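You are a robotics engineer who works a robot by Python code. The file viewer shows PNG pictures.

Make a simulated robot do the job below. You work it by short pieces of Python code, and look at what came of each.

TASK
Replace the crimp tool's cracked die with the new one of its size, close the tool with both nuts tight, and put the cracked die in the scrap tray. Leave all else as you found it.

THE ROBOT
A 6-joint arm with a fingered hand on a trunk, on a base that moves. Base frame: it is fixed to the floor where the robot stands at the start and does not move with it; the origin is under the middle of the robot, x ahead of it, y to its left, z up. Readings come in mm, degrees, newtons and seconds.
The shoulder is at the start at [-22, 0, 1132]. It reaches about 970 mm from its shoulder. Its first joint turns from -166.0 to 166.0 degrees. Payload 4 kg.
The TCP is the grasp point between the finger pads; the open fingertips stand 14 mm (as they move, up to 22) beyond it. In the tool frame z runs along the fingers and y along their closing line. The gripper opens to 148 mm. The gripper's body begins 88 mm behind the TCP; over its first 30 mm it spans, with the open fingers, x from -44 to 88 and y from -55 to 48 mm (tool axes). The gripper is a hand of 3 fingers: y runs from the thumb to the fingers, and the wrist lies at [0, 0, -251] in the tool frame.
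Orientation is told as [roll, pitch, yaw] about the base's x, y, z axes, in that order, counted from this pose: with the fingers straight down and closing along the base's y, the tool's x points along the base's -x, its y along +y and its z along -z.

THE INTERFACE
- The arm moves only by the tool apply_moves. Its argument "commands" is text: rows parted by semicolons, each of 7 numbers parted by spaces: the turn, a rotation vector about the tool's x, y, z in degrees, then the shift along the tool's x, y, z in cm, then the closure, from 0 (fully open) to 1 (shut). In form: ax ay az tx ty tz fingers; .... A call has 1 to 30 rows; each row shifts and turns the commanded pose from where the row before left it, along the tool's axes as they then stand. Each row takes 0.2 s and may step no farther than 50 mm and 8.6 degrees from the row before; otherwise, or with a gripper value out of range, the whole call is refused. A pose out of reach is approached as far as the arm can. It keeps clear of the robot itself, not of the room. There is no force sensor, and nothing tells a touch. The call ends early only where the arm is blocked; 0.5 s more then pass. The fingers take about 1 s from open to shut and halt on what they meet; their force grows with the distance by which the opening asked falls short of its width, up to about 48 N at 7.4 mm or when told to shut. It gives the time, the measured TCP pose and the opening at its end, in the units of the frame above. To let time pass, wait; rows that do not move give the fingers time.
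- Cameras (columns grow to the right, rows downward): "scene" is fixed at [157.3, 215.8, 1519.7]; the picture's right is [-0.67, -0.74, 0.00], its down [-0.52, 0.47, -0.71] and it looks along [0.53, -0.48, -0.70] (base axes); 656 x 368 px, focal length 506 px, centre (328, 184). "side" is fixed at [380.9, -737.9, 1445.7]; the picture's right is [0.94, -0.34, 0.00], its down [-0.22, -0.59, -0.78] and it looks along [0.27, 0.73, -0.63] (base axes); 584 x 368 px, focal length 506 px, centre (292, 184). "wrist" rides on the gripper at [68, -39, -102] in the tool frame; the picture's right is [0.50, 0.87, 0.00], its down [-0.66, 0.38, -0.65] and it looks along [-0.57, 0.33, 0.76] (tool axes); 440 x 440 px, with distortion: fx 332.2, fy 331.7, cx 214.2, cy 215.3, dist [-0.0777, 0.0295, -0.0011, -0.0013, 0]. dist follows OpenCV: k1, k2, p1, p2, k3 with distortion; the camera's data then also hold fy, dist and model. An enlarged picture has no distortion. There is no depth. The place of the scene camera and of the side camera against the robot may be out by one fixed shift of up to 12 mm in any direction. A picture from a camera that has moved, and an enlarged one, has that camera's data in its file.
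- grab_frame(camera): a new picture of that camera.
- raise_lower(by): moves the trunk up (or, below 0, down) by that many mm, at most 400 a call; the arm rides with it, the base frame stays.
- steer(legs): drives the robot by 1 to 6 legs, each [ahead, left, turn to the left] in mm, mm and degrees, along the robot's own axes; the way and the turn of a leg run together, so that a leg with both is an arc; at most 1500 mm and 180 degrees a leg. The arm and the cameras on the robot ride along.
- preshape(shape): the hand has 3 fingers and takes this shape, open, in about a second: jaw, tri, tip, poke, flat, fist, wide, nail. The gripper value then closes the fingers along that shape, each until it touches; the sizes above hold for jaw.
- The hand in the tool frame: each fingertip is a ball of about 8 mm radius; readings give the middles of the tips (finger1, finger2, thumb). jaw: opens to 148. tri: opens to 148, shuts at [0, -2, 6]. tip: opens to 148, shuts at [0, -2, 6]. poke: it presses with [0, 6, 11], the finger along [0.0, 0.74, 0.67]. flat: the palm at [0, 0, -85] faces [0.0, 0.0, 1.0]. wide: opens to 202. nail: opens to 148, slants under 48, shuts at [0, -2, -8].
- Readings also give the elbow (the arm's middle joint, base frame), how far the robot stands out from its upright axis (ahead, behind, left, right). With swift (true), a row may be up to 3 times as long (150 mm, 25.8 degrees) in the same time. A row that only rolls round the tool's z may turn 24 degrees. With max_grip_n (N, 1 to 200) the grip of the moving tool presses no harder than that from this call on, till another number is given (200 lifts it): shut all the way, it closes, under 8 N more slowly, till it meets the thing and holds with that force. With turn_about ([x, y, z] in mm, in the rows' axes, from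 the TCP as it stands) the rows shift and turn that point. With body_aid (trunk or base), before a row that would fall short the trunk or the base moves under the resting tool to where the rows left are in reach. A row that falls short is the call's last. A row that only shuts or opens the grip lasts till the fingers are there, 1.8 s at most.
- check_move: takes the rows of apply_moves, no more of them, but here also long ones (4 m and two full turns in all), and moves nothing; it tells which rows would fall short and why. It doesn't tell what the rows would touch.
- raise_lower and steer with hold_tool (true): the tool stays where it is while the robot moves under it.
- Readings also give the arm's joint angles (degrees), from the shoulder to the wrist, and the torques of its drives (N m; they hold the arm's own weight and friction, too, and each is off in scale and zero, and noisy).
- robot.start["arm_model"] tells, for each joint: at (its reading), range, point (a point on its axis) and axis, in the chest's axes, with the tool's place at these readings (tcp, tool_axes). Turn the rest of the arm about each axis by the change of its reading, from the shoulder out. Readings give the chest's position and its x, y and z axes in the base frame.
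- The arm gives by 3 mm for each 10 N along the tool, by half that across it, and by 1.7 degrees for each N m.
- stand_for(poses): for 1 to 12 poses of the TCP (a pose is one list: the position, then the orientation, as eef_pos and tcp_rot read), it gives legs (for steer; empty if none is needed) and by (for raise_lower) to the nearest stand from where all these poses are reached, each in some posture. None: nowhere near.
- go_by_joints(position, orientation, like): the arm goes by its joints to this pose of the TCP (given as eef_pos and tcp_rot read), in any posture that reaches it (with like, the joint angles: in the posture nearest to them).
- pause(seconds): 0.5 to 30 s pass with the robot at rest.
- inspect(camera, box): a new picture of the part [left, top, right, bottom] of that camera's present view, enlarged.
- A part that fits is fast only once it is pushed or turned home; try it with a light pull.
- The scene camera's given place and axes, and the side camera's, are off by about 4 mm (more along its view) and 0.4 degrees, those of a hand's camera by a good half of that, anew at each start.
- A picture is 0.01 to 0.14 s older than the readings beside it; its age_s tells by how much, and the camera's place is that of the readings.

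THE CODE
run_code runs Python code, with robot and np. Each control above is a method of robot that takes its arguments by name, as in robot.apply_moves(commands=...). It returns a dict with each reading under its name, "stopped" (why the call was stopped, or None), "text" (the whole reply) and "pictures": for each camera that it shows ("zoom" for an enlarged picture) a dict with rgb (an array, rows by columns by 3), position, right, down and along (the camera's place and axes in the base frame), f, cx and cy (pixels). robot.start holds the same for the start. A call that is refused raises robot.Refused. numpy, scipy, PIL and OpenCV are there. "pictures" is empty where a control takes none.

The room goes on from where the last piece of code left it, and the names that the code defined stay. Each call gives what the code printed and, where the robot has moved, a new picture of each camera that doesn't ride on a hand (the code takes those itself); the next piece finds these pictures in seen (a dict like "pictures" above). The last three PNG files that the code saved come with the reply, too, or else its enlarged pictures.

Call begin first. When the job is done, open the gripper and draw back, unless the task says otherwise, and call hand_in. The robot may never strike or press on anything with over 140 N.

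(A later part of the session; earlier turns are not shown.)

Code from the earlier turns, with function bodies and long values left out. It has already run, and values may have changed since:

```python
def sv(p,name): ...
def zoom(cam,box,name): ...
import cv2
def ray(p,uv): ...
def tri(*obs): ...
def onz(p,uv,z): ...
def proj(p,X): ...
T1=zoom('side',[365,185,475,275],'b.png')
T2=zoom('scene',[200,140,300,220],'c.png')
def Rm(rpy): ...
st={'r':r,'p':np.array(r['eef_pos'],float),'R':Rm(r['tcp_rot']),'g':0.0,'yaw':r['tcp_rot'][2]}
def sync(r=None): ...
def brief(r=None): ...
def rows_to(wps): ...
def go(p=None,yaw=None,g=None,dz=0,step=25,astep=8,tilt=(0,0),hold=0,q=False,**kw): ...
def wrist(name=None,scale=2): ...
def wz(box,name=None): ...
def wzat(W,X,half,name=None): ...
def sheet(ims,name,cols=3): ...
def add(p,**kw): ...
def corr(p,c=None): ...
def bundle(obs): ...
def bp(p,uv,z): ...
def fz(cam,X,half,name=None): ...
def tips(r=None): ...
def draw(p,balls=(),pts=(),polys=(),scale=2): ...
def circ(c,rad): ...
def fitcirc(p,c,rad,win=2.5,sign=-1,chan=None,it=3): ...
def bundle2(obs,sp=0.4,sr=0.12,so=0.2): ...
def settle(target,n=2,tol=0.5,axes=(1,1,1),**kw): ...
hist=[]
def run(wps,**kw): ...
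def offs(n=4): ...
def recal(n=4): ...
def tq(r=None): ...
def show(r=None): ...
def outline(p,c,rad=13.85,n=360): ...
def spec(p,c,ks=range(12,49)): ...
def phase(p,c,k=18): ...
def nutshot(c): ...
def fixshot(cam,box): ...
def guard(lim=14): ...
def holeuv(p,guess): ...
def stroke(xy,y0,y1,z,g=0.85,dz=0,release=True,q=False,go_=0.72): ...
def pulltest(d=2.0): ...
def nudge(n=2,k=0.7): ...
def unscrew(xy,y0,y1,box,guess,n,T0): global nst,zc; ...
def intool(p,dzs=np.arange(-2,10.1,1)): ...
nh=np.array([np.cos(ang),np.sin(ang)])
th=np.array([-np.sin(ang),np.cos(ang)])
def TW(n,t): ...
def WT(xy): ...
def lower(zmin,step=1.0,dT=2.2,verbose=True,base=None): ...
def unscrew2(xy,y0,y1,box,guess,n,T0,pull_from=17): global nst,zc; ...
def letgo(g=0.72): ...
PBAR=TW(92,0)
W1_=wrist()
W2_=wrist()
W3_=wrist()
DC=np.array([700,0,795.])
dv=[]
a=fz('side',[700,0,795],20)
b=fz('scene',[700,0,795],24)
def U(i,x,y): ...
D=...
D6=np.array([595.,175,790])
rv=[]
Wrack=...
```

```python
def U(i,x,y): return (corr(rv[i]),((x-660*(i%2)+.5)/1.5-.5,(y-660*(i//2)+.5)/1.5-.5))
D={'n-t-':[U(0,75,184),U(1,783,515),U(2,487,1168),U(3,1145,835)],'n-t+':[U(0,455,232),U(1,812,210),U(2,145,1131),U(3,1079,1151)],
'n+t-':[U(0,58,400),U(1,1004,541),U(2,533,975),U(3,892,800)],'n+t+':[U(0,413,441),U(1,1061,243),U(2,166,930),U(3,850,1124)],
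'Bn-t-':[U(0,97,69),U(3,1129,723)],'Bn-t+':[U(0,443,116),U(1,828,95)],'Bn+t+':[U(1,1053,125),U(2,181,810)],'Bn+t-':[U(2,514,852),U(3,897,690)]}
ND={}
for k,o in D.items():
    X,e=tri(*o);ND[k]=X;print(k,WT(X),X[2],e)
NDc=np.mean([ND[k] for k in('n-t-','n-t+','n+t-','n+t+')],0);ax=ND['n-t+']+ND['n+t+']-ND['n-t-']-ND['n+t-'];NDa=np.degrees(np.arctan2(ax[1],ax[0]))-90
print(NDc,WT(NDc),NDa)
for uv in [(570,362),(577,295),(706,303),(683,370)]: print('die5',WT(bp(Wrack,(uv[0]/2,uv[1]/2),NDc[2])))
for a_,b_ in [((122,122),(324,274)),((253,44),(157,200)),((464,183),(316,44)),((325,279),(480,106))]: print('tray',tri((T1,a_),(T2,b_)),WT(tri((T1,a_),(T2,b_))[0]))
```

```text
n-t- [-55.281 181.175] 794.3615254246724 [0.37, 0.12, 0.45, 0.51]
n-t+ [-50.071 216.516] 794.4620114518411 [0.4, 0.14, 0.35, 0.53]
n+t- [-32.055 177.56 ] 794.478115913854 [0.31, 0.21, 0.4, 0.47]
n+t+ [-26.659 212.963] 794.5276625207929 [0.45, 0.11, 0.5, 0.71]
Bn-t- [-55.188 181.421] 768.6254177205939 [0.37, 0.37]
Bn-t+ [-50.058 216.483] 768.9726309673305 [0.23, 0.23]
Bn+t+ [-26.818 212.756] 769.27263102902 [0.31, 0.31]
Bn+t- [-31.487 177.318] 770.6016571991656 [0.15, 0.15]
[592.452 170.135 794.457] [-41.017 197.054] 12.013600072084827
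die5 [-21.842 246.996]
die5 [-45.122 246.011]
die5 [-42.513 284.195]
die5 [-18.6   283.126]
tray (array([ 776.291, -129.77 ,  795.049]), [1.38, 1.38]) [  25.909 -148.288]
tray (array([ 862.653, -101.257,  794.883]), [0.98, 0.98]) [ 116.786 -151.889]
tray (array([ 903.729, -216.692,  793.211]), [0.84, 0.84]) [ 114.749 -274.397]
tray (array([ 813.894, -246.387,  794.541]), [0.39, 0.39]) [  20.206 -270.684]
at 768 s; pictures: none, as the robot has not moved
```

```python
go([None,None,885],q=True);go([*TW(-40,-40),890],yaw=-51,q=True)
ims=[];ws=[]
for sh,gs in [('nail',(0.66,0.75,0.82)),('tri',(0.75,))]:
    robot.preshape(shape=sh);st['g']=0
    for g in gs:
        r=go(g=g,hold=6,q=True);print(sh,g,r['width'],r['fingertips'])
        a=fz('side',st['p']+[0,0,20],28);ims.append(draw(a,[(t,8) for t in tips()],scale=1));ws.append(wz([70,70,370,370]))
sheet(ims,'a.png',2);sheet(ws,'b.png',2)
```

```text
nail 0.66 50.0 [[28.9, 16.6, -6.6], [-28.0, 15.8, -6.9], [0.2, -33.6, -6.6]]
nail 0.75 37.4 [[23.0, 13.3, -7.9], [-22.0, 14.7, -8.0], [0.1, -25.9, -8.0]]
nail 0.82 26.0 [[18.2, 9.5, -7.7], [-17.9, 11.8, -7.6], [0.1, -21.3, -8.1]]
tri 0.75 37.8 [[23.0, 12.9, 5.6], [-23.1, 12.3, 6.3], [0.0, -27.2, 6.0]]
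at 786 s; pictures: scene, side, a.png, b.png
```

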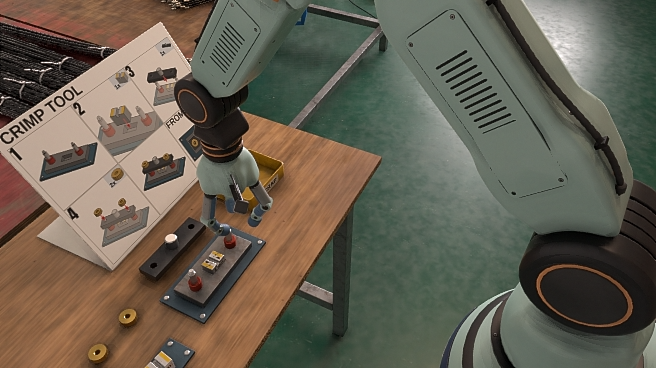

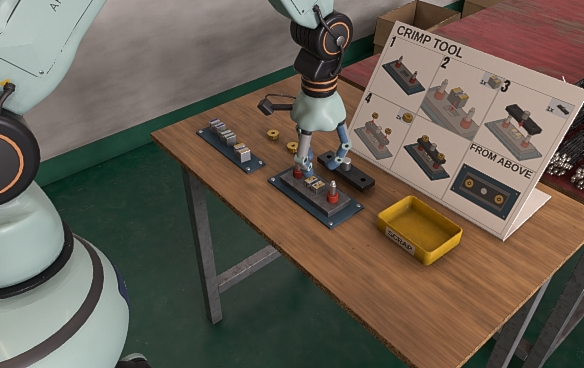

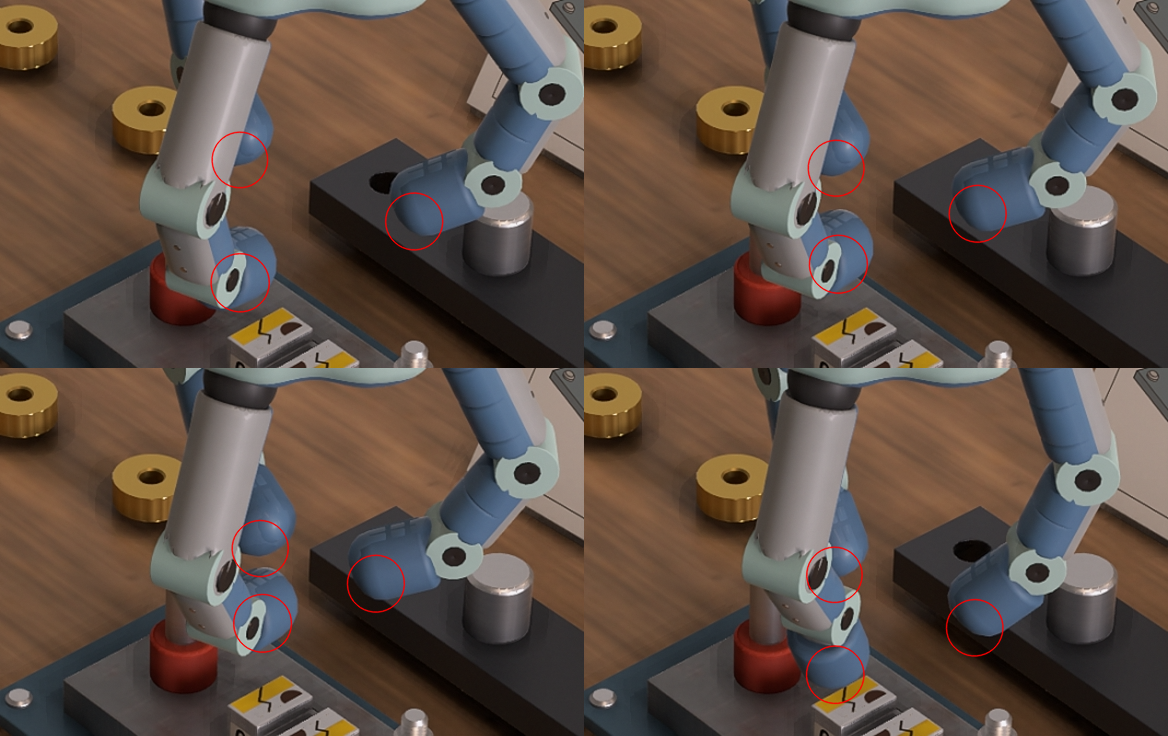

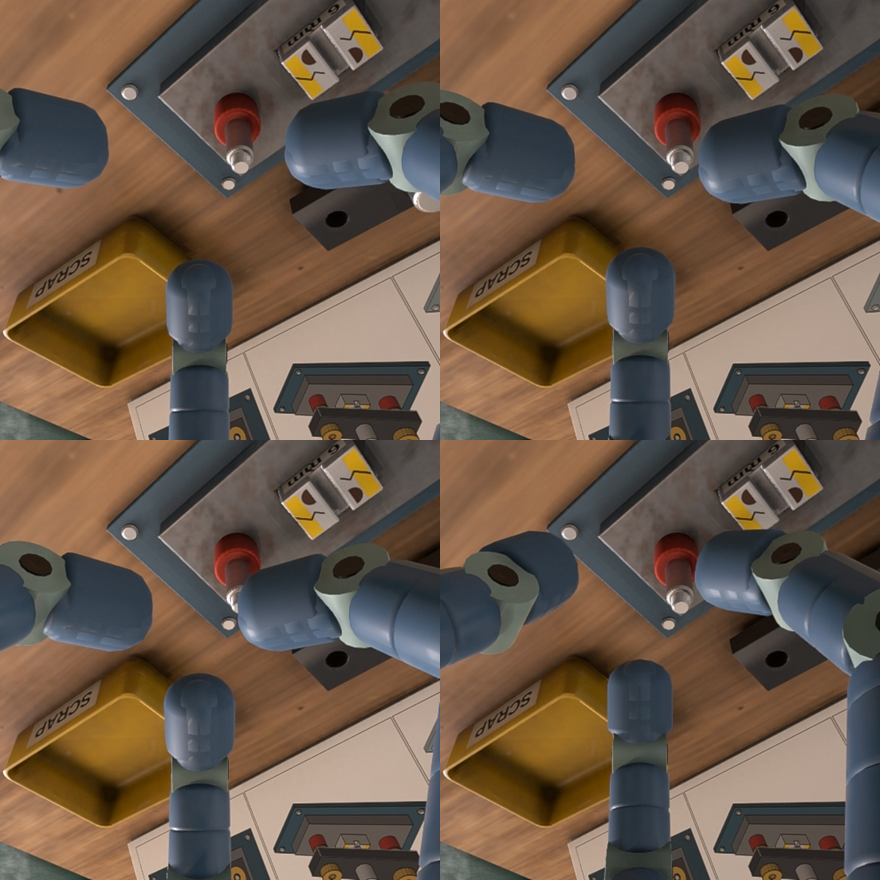

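```python
YD=-69.46
G0=TW(6.1,0.1)
go([*G0,880],yaw=YD,g=0.64,q=True,hold=3);hist.clear()
go([*G0,860],q=True,hold=1);go([*G0,845],q=True,hold=1,step=8);go([*G0,835],q=True,hold=1,step=5);recal(3)
go([*G0,812],yaw=YD,q=True,step=5,hold=1);show();Wd0=wz([70,70,370,370])
go([*G0,801],q=True,step=3,hold=1);show()
print(lower(794,dT=1.5,base=-21.3))
Wd1=wz([70,70,370,370]);sheet([draw(Wd1,[(t,8) for t in tips()])],'b.png',1)
a=fz('side',[700,0,805],32);b=fz('scene',[700,0,805],36);sheet([a,b],'a.png',2)
```

```text
recal [0.39  1.133 0.033] [ 0.07  -0.187  0.06 ]
cmd [705.7   2.2 812. ] -69.5 | [705.6, 2.9, 811.6] [0.2, 0.0, -69.4] w 53.2 [[30.0, 17.1, 5.9], [-29.8, 17.1, 6.1], [-0.6, -35.3, 6.9]] T2,4,6,7 [-20.45, -4.74, -0.02, 0.1]
cmd [705.7   2.2 801. ] -69.5 | [706.0, 2.5, 800.1] [0.2, 0.0, -69.4] w 53.2 [[30.0, 17.1, 5.9], [-29.8, 17.1, 6.1], [-0.6, -35.3, 6.9]] T2,4,6,7 [-20.57, -4.73, -0.02, 0.21]
800.0 [705.0, 2.8, 799.0] -20.62 -4.94 [5.9, 6.1, 6.9]
799.0 [705.2, 1.0, 797.2] -21.04 -4.79 [5.9, 6.1, 6.9]
798.0 [705.3, 1.1, 797.3] -20.92 -4.84 [5.9, 6.1, 6.9]
797.0 [705.5, 2.2, 796.4] -20.44 -4.91 [5.9, 6.1, 6.9]
796.0 [706.2, 2.0, 795.1] -21.59 -4.54 [5.9, 6.1, 6.9]
795.0 [706.2, 2.1, 794.8] -20.05 -3.87 [5.9, 6.6, 6.9]
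794.0 [706.4, 1.6, 794.7] -17.85 -3.81 [5.9, 6.4, 6.9]
True
at 796 s; pictures: scene, side, b.png, a.png
```

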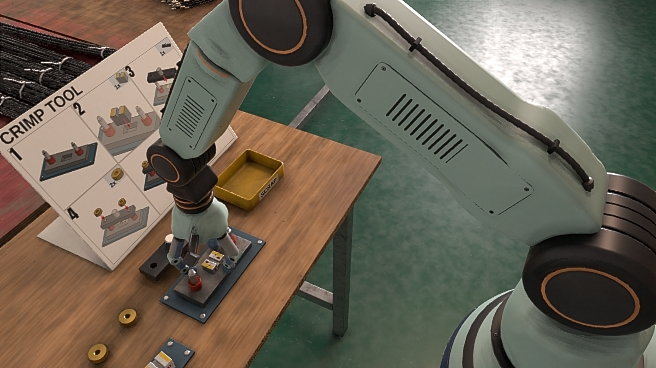

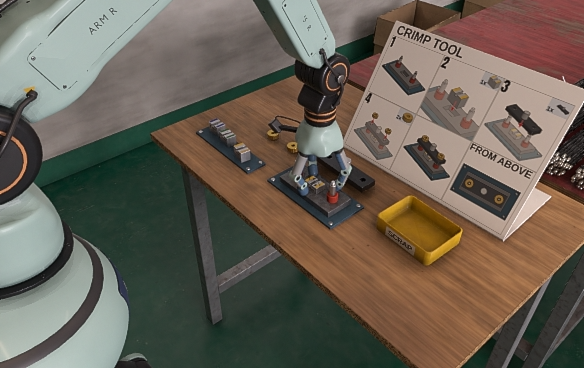

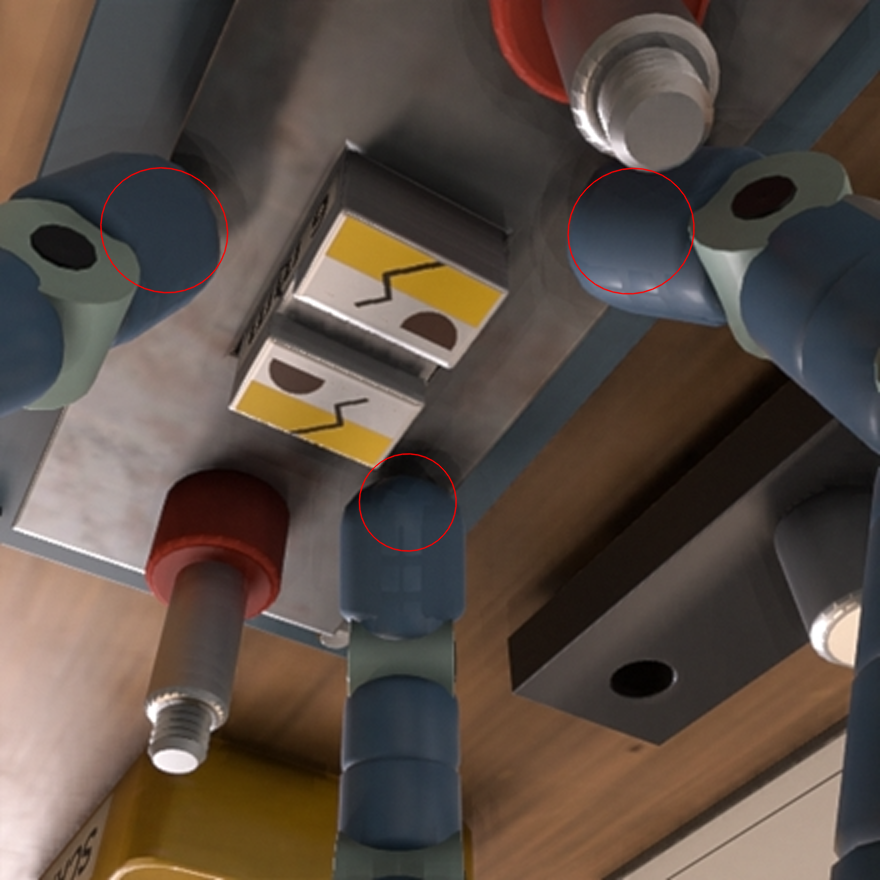

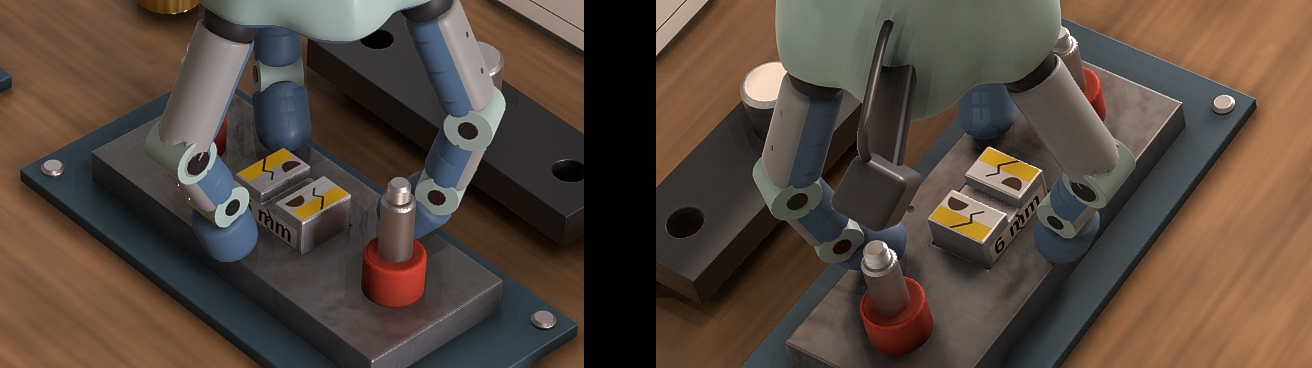

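```python
go([*G0,796.3],q=True,hold=1);show()
go(g=0.74,hold=4,q=True);show();i0=wz([110,110,310,310])
go(g=0.79,hold=4,q=True);show();i1=wz([110,110,310,310])
go(dz=2,hold=1,q=True);show();go(dz=2,hold=1,q=True);show();i2=wz([110,110,310,310])
sheet([i0,i1,i2],'b.png')
a=fz('side',[700,0,805],32);b=fz('scene',[700,0,805],36);sheet([a,b],'a.png',2)
```

```text
cmd [705.7   2.2 796.3] -69.5 | [706.2, 1.7, 795.2] [-0.1, -0.1, -69.5] w 53.9 [[31.3, 16.6, 6.0], [-30.3, 16.8, 6.1], [-0.6, -35.3, 6.9]] T2,4,6,7 [-20.14, -4.36, 0.13, 0.16]
cmd [705.7   2.2 796.3] -69.5 | [705.6, 1.7, 796.3] [0.0, -0.1, -69.5] w 38.1 [[25.7, 13.8, 7.0], [-26.7, 15.0, 7.4], [0.2, -27.2, 6.9]] T2,4,6,7 [-19.36, -4.51, 0.09, 0.1]
cmd [705.7   2.2 796.3] -69.5 | [705.0, 2.3, 796.5] [-0.2, -0.2, -69.4] w 31.2 [[15.2, 12.2, 4.0], [-16.2, 11.7, 3.9], [-0.2, -22.0, 5.2]] T2,4,6,7 [-18.26, -3.9, 0.05, 0.05]
cmd [705.7   2.2 798.3] -69.5 | [706.5, 2.0, 798.2] [-0.1, -0.2, -69.3] w 27.9 [[9.6, 12.4, 2.2], [-9.9, 11.8, 1.5], [0.0, -22.5, 5.1]] T2,4,6,7 [-20.46, -4.35, 0.26, 0.11]
cmd [705.7   2.2 800.3] -69.5 | [705.8, 2.2, 799.9] [-0.1, -0.2, -69.3] w 29.3 [[17.1, 12.7, 4.8], [-18.2, 12.7, 5.0], [-0.1, -24.1, 7.1]] T2,4,6,7 [-21.35, -4.87, 0.15, 0.13]
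at 802 s; pictures: scene, side, b.png, a.png
```

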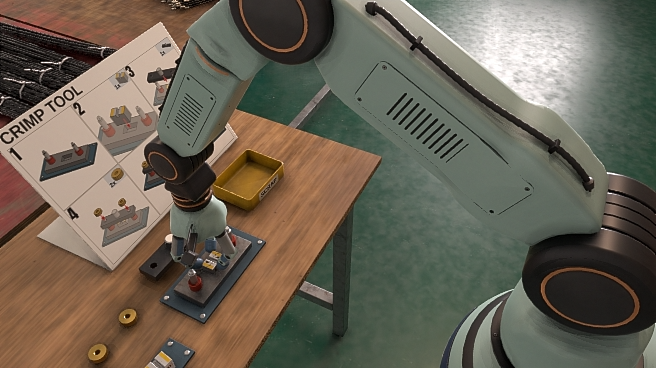

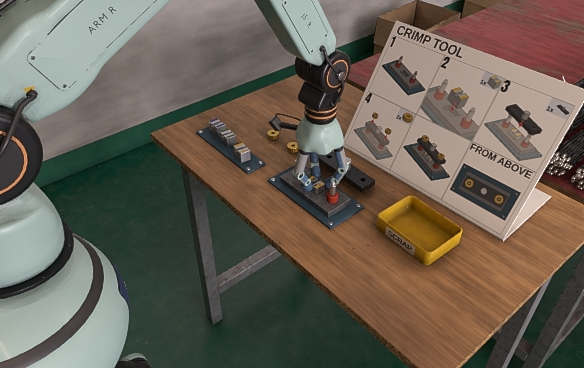

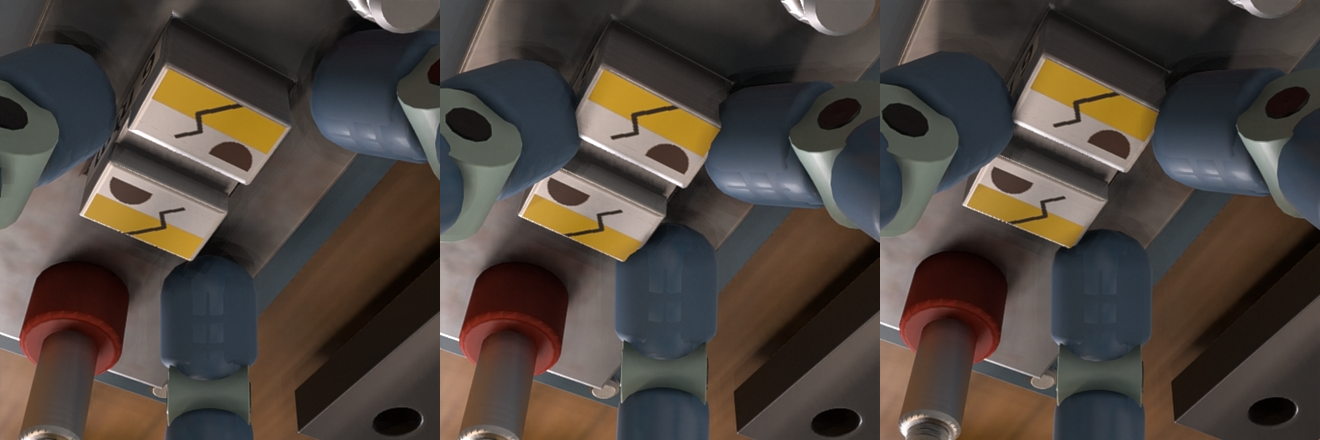

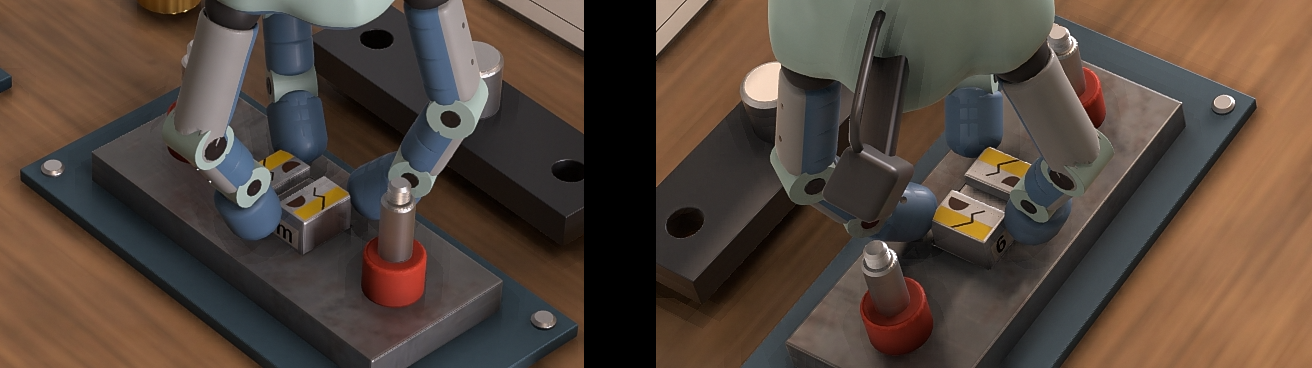

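```python
letgo(0.68)
G0=TW(4.5,0.1)
go([*G0,796],q=True,hold=1,step=2);show()
go(g=0.78,hold=4,q=True);show();i0=wz([110,110,310,310])
go(dz=-1.5,g=0.83,hold=4,q=True);show();i1=wz([110,110,310,310])
go(g=0.87,hold=4,q=True);show();i2=wz([110,110,310,310])
ims=[i0,i1,i2]
for i in range(3):
    go(dz=2,hold=1,q=True);show();ims.append(wz([110,110,310,310]))
sheet(ims,'b.png')
a=fz('side',[700,0,805],32);b=fz('scene',[700,0,805],36);sheet([a,b],'a.png',2)
```

```text
cmd [704.2   1.7 796. ] -69.5 | [705.3, 0.7, 795.6] [-0.1, -0.2, -69.3] w 47.1 [[27.1, 15.5, 6.0], [-26.8, 15.6, 5.8], [0.3, -31.4, 5.6]] T2,4,6,7 [-20.57, -4.26, 0.05, 0.17]
cmd [704.2   1.7 796. ] -69.5 | [705.4, 0.9, 795.6] [-0.2, -0.2, -69.3] w 33.9 [[16.2, 12.0, 3.9], [-14.9, 10.3, 4.1], [-0.1, -23.9, 4.1]] T2,4,6,7 [-19.89, -3.73, 0.39, 0.08]
cmd [704.2   1.7 794.5] -69.5 | [705.1, 1.4, 794.4] [-0.2, -0.2, -69.3] w 30.6 [[4.5, 10.7, 0.1], [-4.6, 11.7, -0.4], [0.0, -20.2, 4.1]] T2,4,6,7 [-20.87, -4.25, 0.23, 0.04]
cmd [704.2   1.7 794.5] -69.5 | [705.2, 1.5, 794.3] [-0.2, -0.2, -69.3] w 30.6 [[4.5, 10.7, 0.1], [-4.6, 11.7, -0.4], [0.0, -20.2, 4.1]] T2,4,6,7 [-20.21, -4.33, 0.17, 0.13]
cmd [704.2   1.7 796.5] -69.5 | [705.1, 1.3, 794.9] [-0.1, -0.2, -69.3] w 30.6 [[4.5, 10.7, 0.1], [-4.6, 11.7, -0.4], [0.0, -20.2, 4.1]] T2,4,6,7 [-22.02, -3.79, 0.44, 0.07]
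cmd [704.2   1.7 798.5] -69.5 | [706.8, 0.7, 797.4] [-0.1, -0.1, -69.3] w 30.6 [[4.5, 10.7, 0.1], [-4.6, 11.7, -0.4], [0.0, -20.2, 4.1]] T2,4,6,7 [-21.22, -5.05, 0.25, 0.15]
cmd [704.2   1.7 800.5] -69.5 | [705.6, 0.5, 800.5] [-0.1, -0.2, -69.3] w 30.6 [[4.5, 10.7, 0.1], [-4.6, 11.7, -0.4], [0.0, -20.2, 4.1]] T2,4,6,7 [-22.25, -5.14, 0.16, 0.16]
at 811 s; pictures: scene, side, b.png, a.png
```

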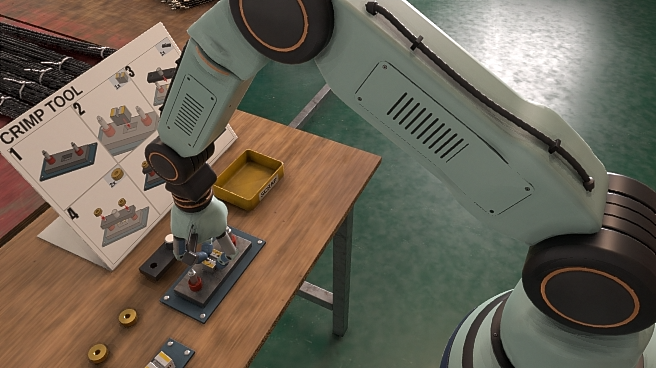

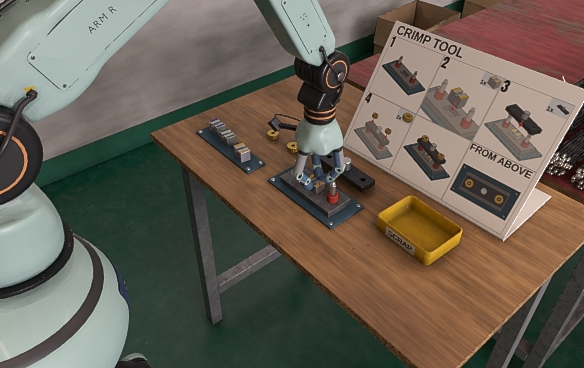

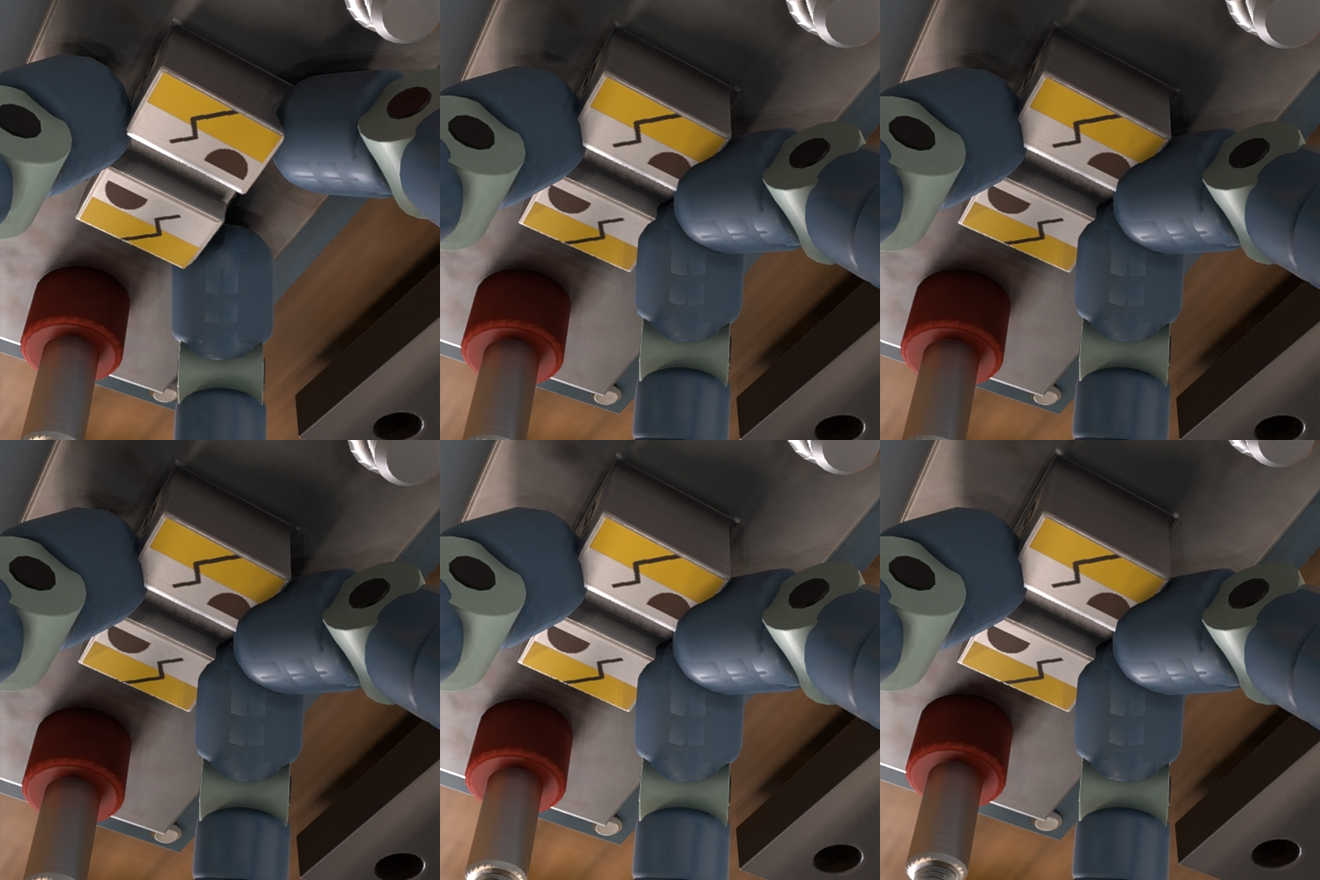

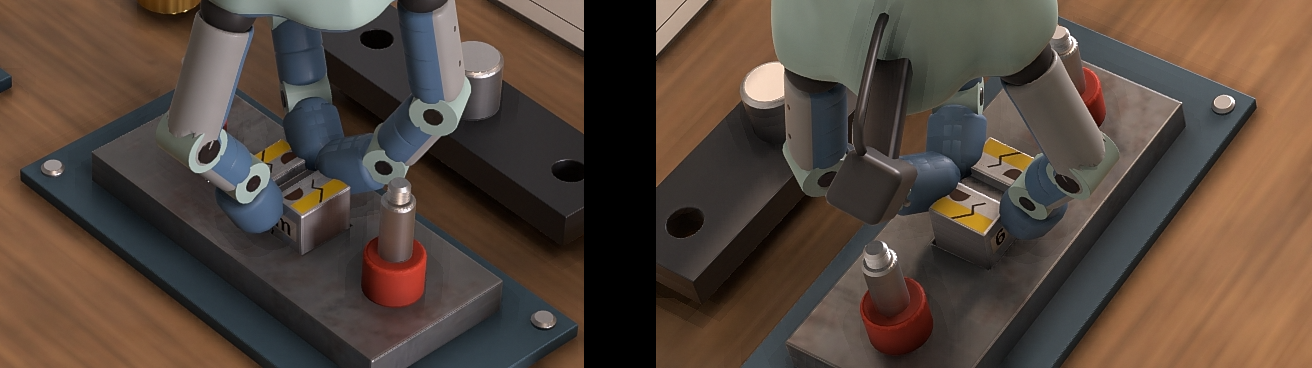

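```python
ims=[]
for i in range(4):
    go(dz=3,hold=1,q=True,step=1.5);show();ims.append(wz([110,110,310,310]))
robot.pause(seconds=3);ims.append(wz([110,110,310,310]))
sheet(ims,'b.png')
a=fz('side',[700,0,805],28);b=fz('scene',[700,0,805],32);sheet([a,b],'a.png',2)
```

```text
cmd [704.2   1.7 803.5] -69.5 | [704.5, 1.7, 802.6] [-0.1, -0.2, -69.3] w 30.6 [[4.5, 10.7, 0.1], [-4.6, 11.7, -0.4], [0.0, -20.2, 4.1]] T2,4,6,7 [-21.53, -4.94, 0.18, 0.12]
cmd [704.2   1.7 806.5] -69.5 | [705.8, 0.7, 805.8] [-0.1, -0.2, -69.3] w 30.6 [[4.5, 10.7, 0.1], [-4.6, 11.7, -0.4], [0.0, -20.2, 4.1]] T2,4,6,7 [-21.31, -5.0, 0.13, 0.17]
cmd [704.2   1.7 809.5] -69.5 | [704.3, 1.6, 809.1] [-0.1, -0.2, -69.3] w 30.6 [[4.5, 10.7, 0.1], [-4.6, 11.7, -0.4], [0.0, -20.2, 4.1]] T2,4,6,7 [-21.56, -5.18, -0.02, 0.13]
cmd [704.2   1.7 812.5] -69.5 | [705.8, 1.0, 813.0] [-0.1, -0.2, -69.3] w 30.6 [[4.5, 10.7, 0.1], [-4.6, 11.7, -0.4], [0.0, -20.2, 4.1]] T2,4,6,7 [-21.06, -5.59, 0.14, 0.09]
at 817 s; pictures: scene, side, b.png, a.png
```

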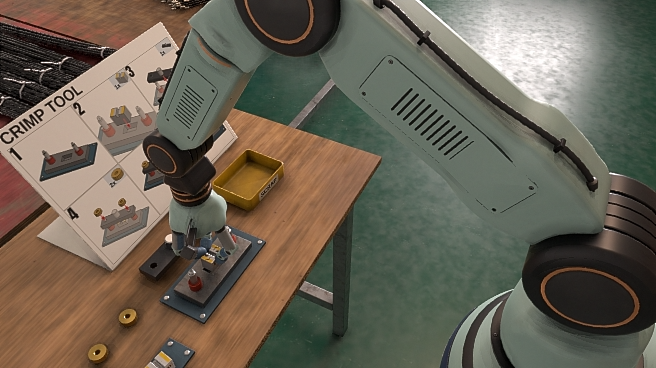

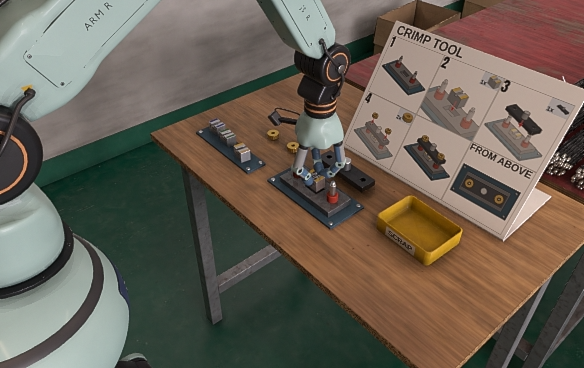

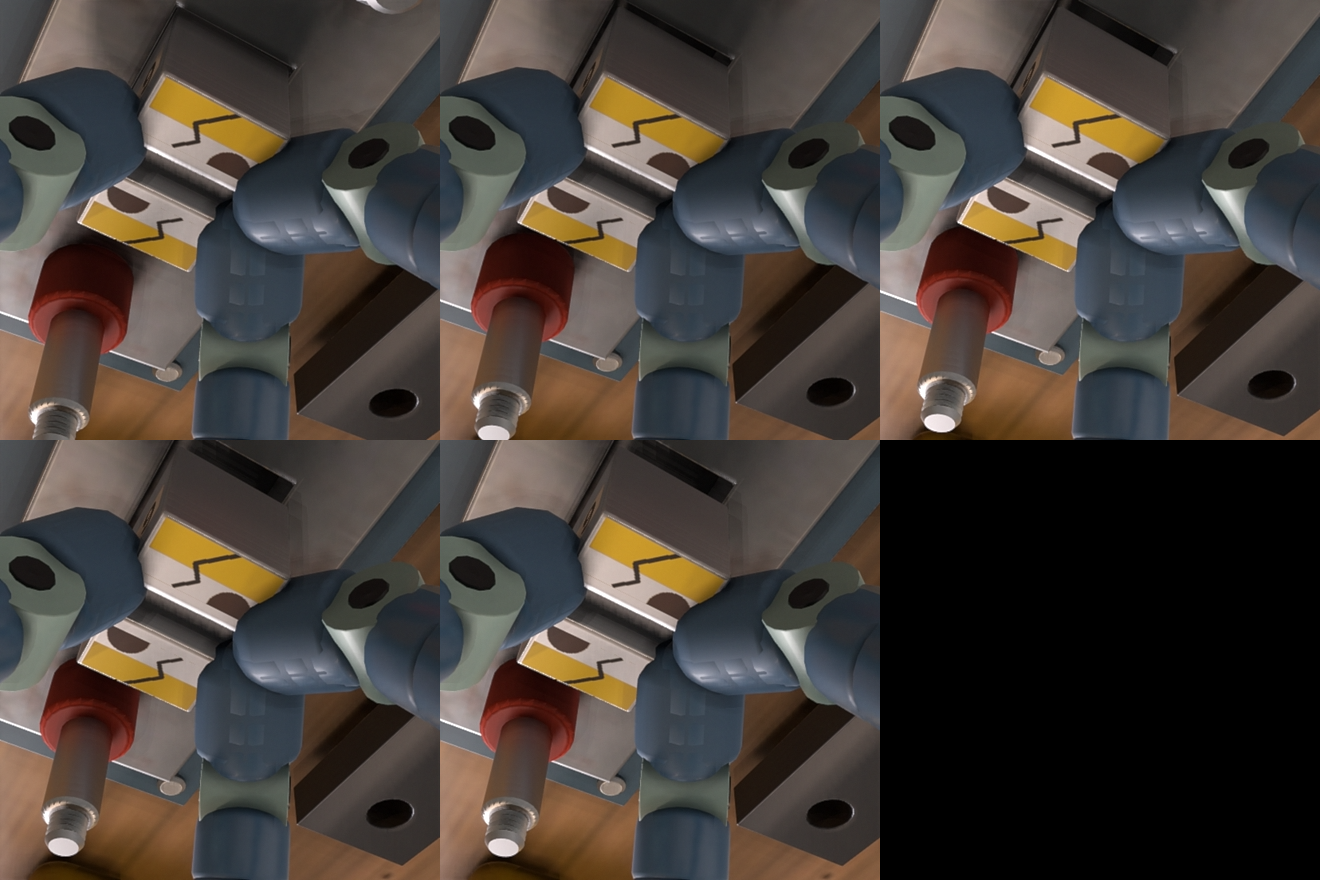

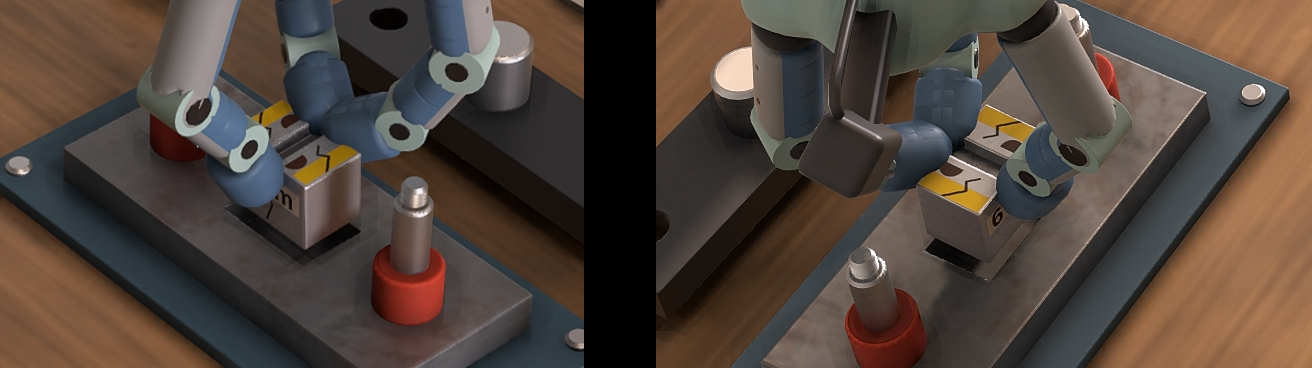

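```python
go([None,None,868],step=5,q=True);PT=TW(76,-213)
go([*PT,868],step=8,q=True,hold=1);show()
go([*PT,835],step=5,q=True,hold=1);show()
Wt=wrist()
rim=[[*TW(23,-150),796],[*TW(116,-150),796],[*TW(116,-276),796],[*TW(23,-276),796]]
sheet([draw(Wt,polys=[rim])],'b.png',1)
a=fz('side',[*PT,805],48);b=fz('scene',[*PT,805],48);sheet([a,b],'a.png',2)
```

```text
cmd [ 845.9 -172.8  868. ] -69.5 | [846.5, -172.4, 866.8] [-0.2, -0.1, -69.3] w 30.6 [[3.0, 11.7, -0.9], [-4.6, 11.7, -0.4], [0.0, -20.2, 4.1]] T2,4,6,7 [-24.81, -6.46, -0.01, 0.23]
cmd [ 845.9 -172.8  835. ] -69.5 | [845.5, -172.1, 833.1] [-0.2, -0.1, -69.3] w 30.6 [[3.0, 11.7, -0.9], [-4.6, 11.7, -0.4], [0.0, -20.2, 4.1]] T2,4,6,7 [-25.23, -6.25, -0.03, 0.22]
at 828 s; pictures: scene, side, b.png, a.png
```

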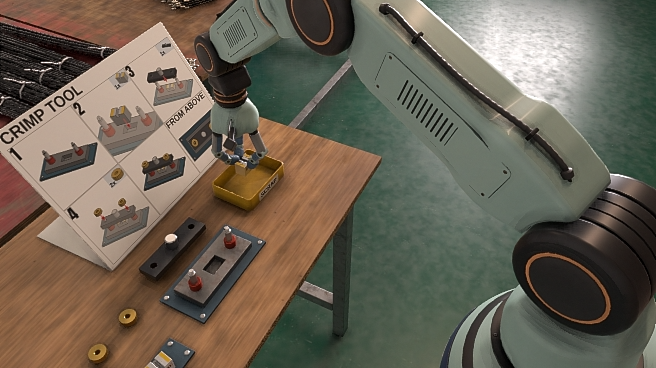

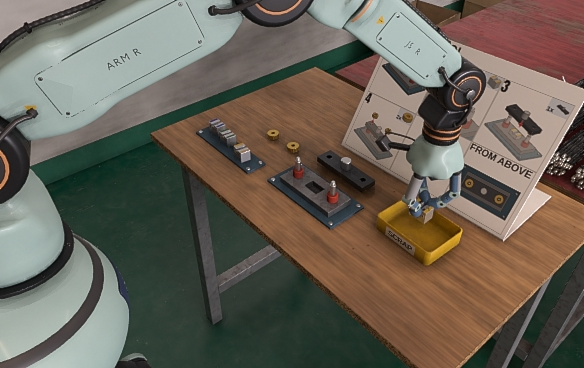

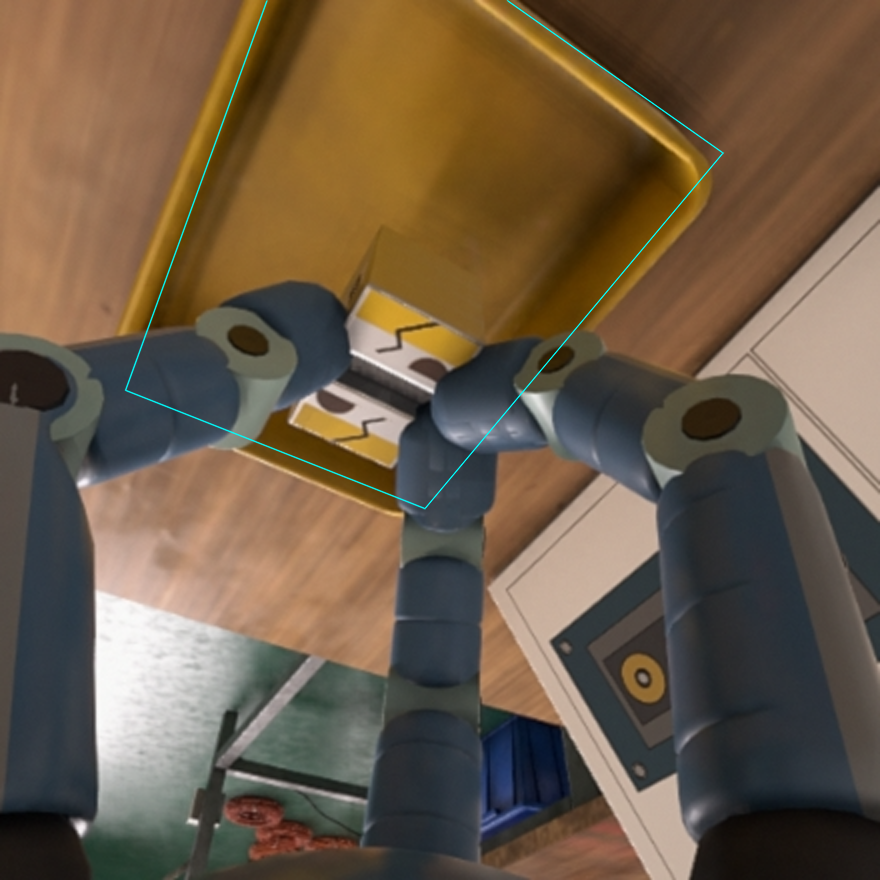

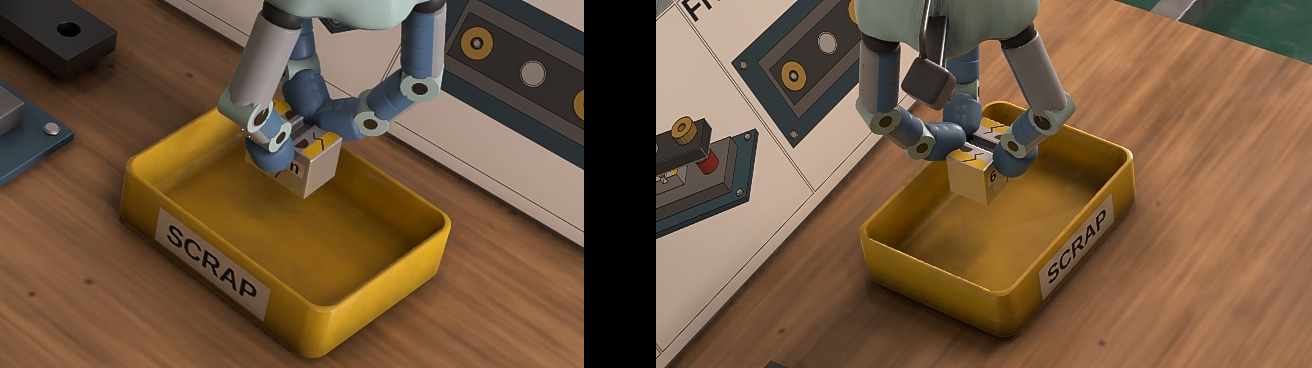

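```python
PT=TW(76,-215)
go([*PT,800],step=4,q=True,hold=1);go([*PT,795],step=2.5,q=True,hold=1);show()
print(lower(784,dT=1.8))
Zt=wz([70,70,370,370])
go(g=0.8,hold=3,q=True);letgo(0.73);show()
go(dz=15,step=3,q=True);go([None,None,850],step=8,q=True)
sheet([Zt,wz([70,20,370,320])],'b.png',2)
a=fz('side',[*PT,785],42);b=fz('scene',[*PT,785],42);sheet([a,b],'a.png',2)
```

```text
cmd [ 846.6 -174.7  795. ] -69.5 | [847.4, -173.3, 794.0] [-0.1, -0.2, -69.3] w 30.6 [[3.0, 11.7, -0.9], [-4.6, 11.7, -0.4], [0.0, -20.2, 4.1]] T2,4,6,7 [-25.07, -6.66, 0.03, 0.16]
794.0 [847.7, -174.3, 793.7] -25.59 -7.02 [-0.9, -0.4, 4.1]
793.0 [847.9, -174.5, 792.6] -24.88 -7.22 [-0.9, -0.4, 4.1]
792.0 [846.8, -175.4, 791.1] -25.32 -6.46 [-0.9, -0.4, 4.1]
791.0 [846.1, -172.9, 790.8] -25.07 -6.75 [-0.9, -0.4, 2.5]
790.0 [846.1, -172.9, 790.5] -22.78 -6.27 [-0.9, -0.4, 2.5]
True
cmd [ 846.6 -174.7  790. ] -69.5 | [847.2, -173.9, 789.3] [-0.1, -0.2, -69.3] w 38.4 [[25.1, 13.5, 5.9], [-24.2, 14.1, 5.4], [0.1, -27.4, 5.8]] T2,4,6,7 [-24.22, -6.21, 0.09, 0.11]
at 839 s; pictures: scene, side, b.png, a.png
```

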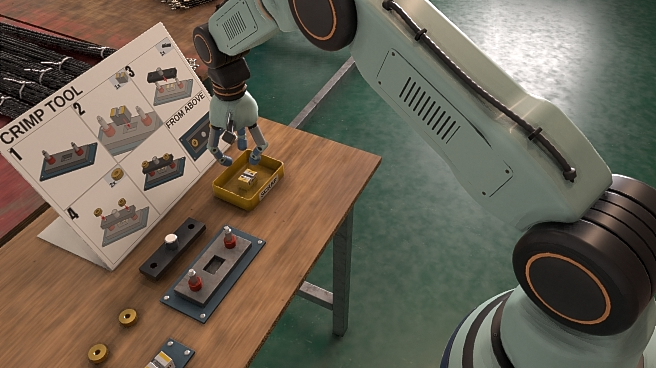

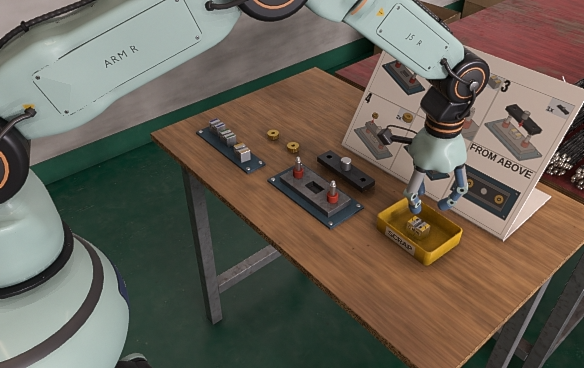

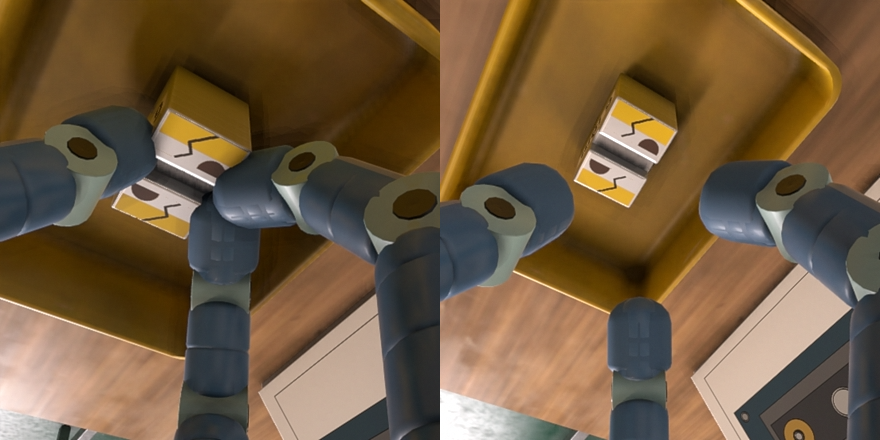

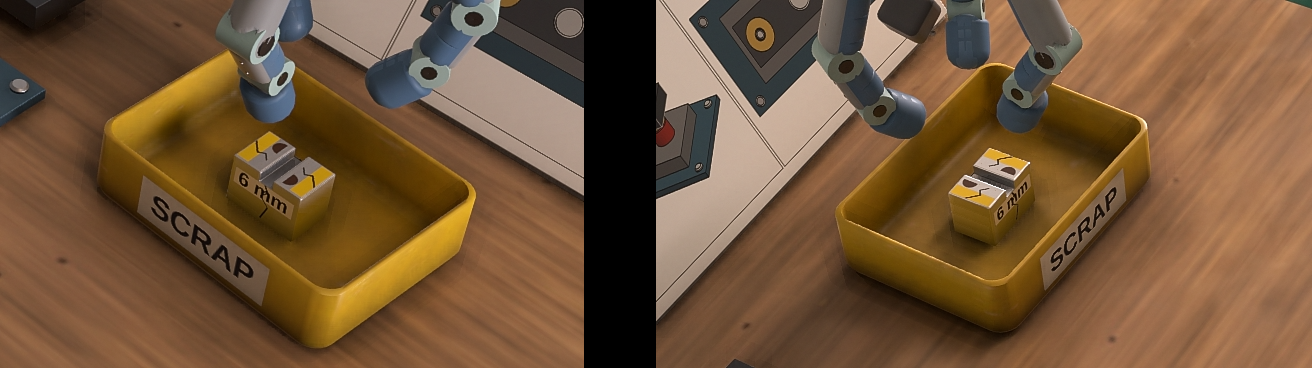

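```python
go([None,None,875],q=True);go([700,0,875],q=True,g=0.3)
pv=[]
for y,off in [(-10,(45,0)),(-100,(0,-20)),(-190,(-45,0)),(80,(0,20))]:
    go([*TW(*off),860],yaw=y,hold=2,q=True)
    W=wrist();pv.append(wzat(W,[700,0,780],55))
def rect(c,a,hn,ht,z):
    a=np.radians(a);n_=np.array([np.cos(a),np.sin(a)]);t_=np.array([-np.sin(a),np.cos(a)])
    return [np.array([*(np.array(c[:2])+i*hn*n_+j*ht*t_),z]) for i,j in[(-1,-1),(-1,1),(1,1),(1,-1)]]
sheet([draw(d,polys=[rect([700,0],20.54,12,18,783)],scale=1.5) for d in pv],'a.png',2)
```

```text
at 858 s; pictures: scene, side, a.png
```

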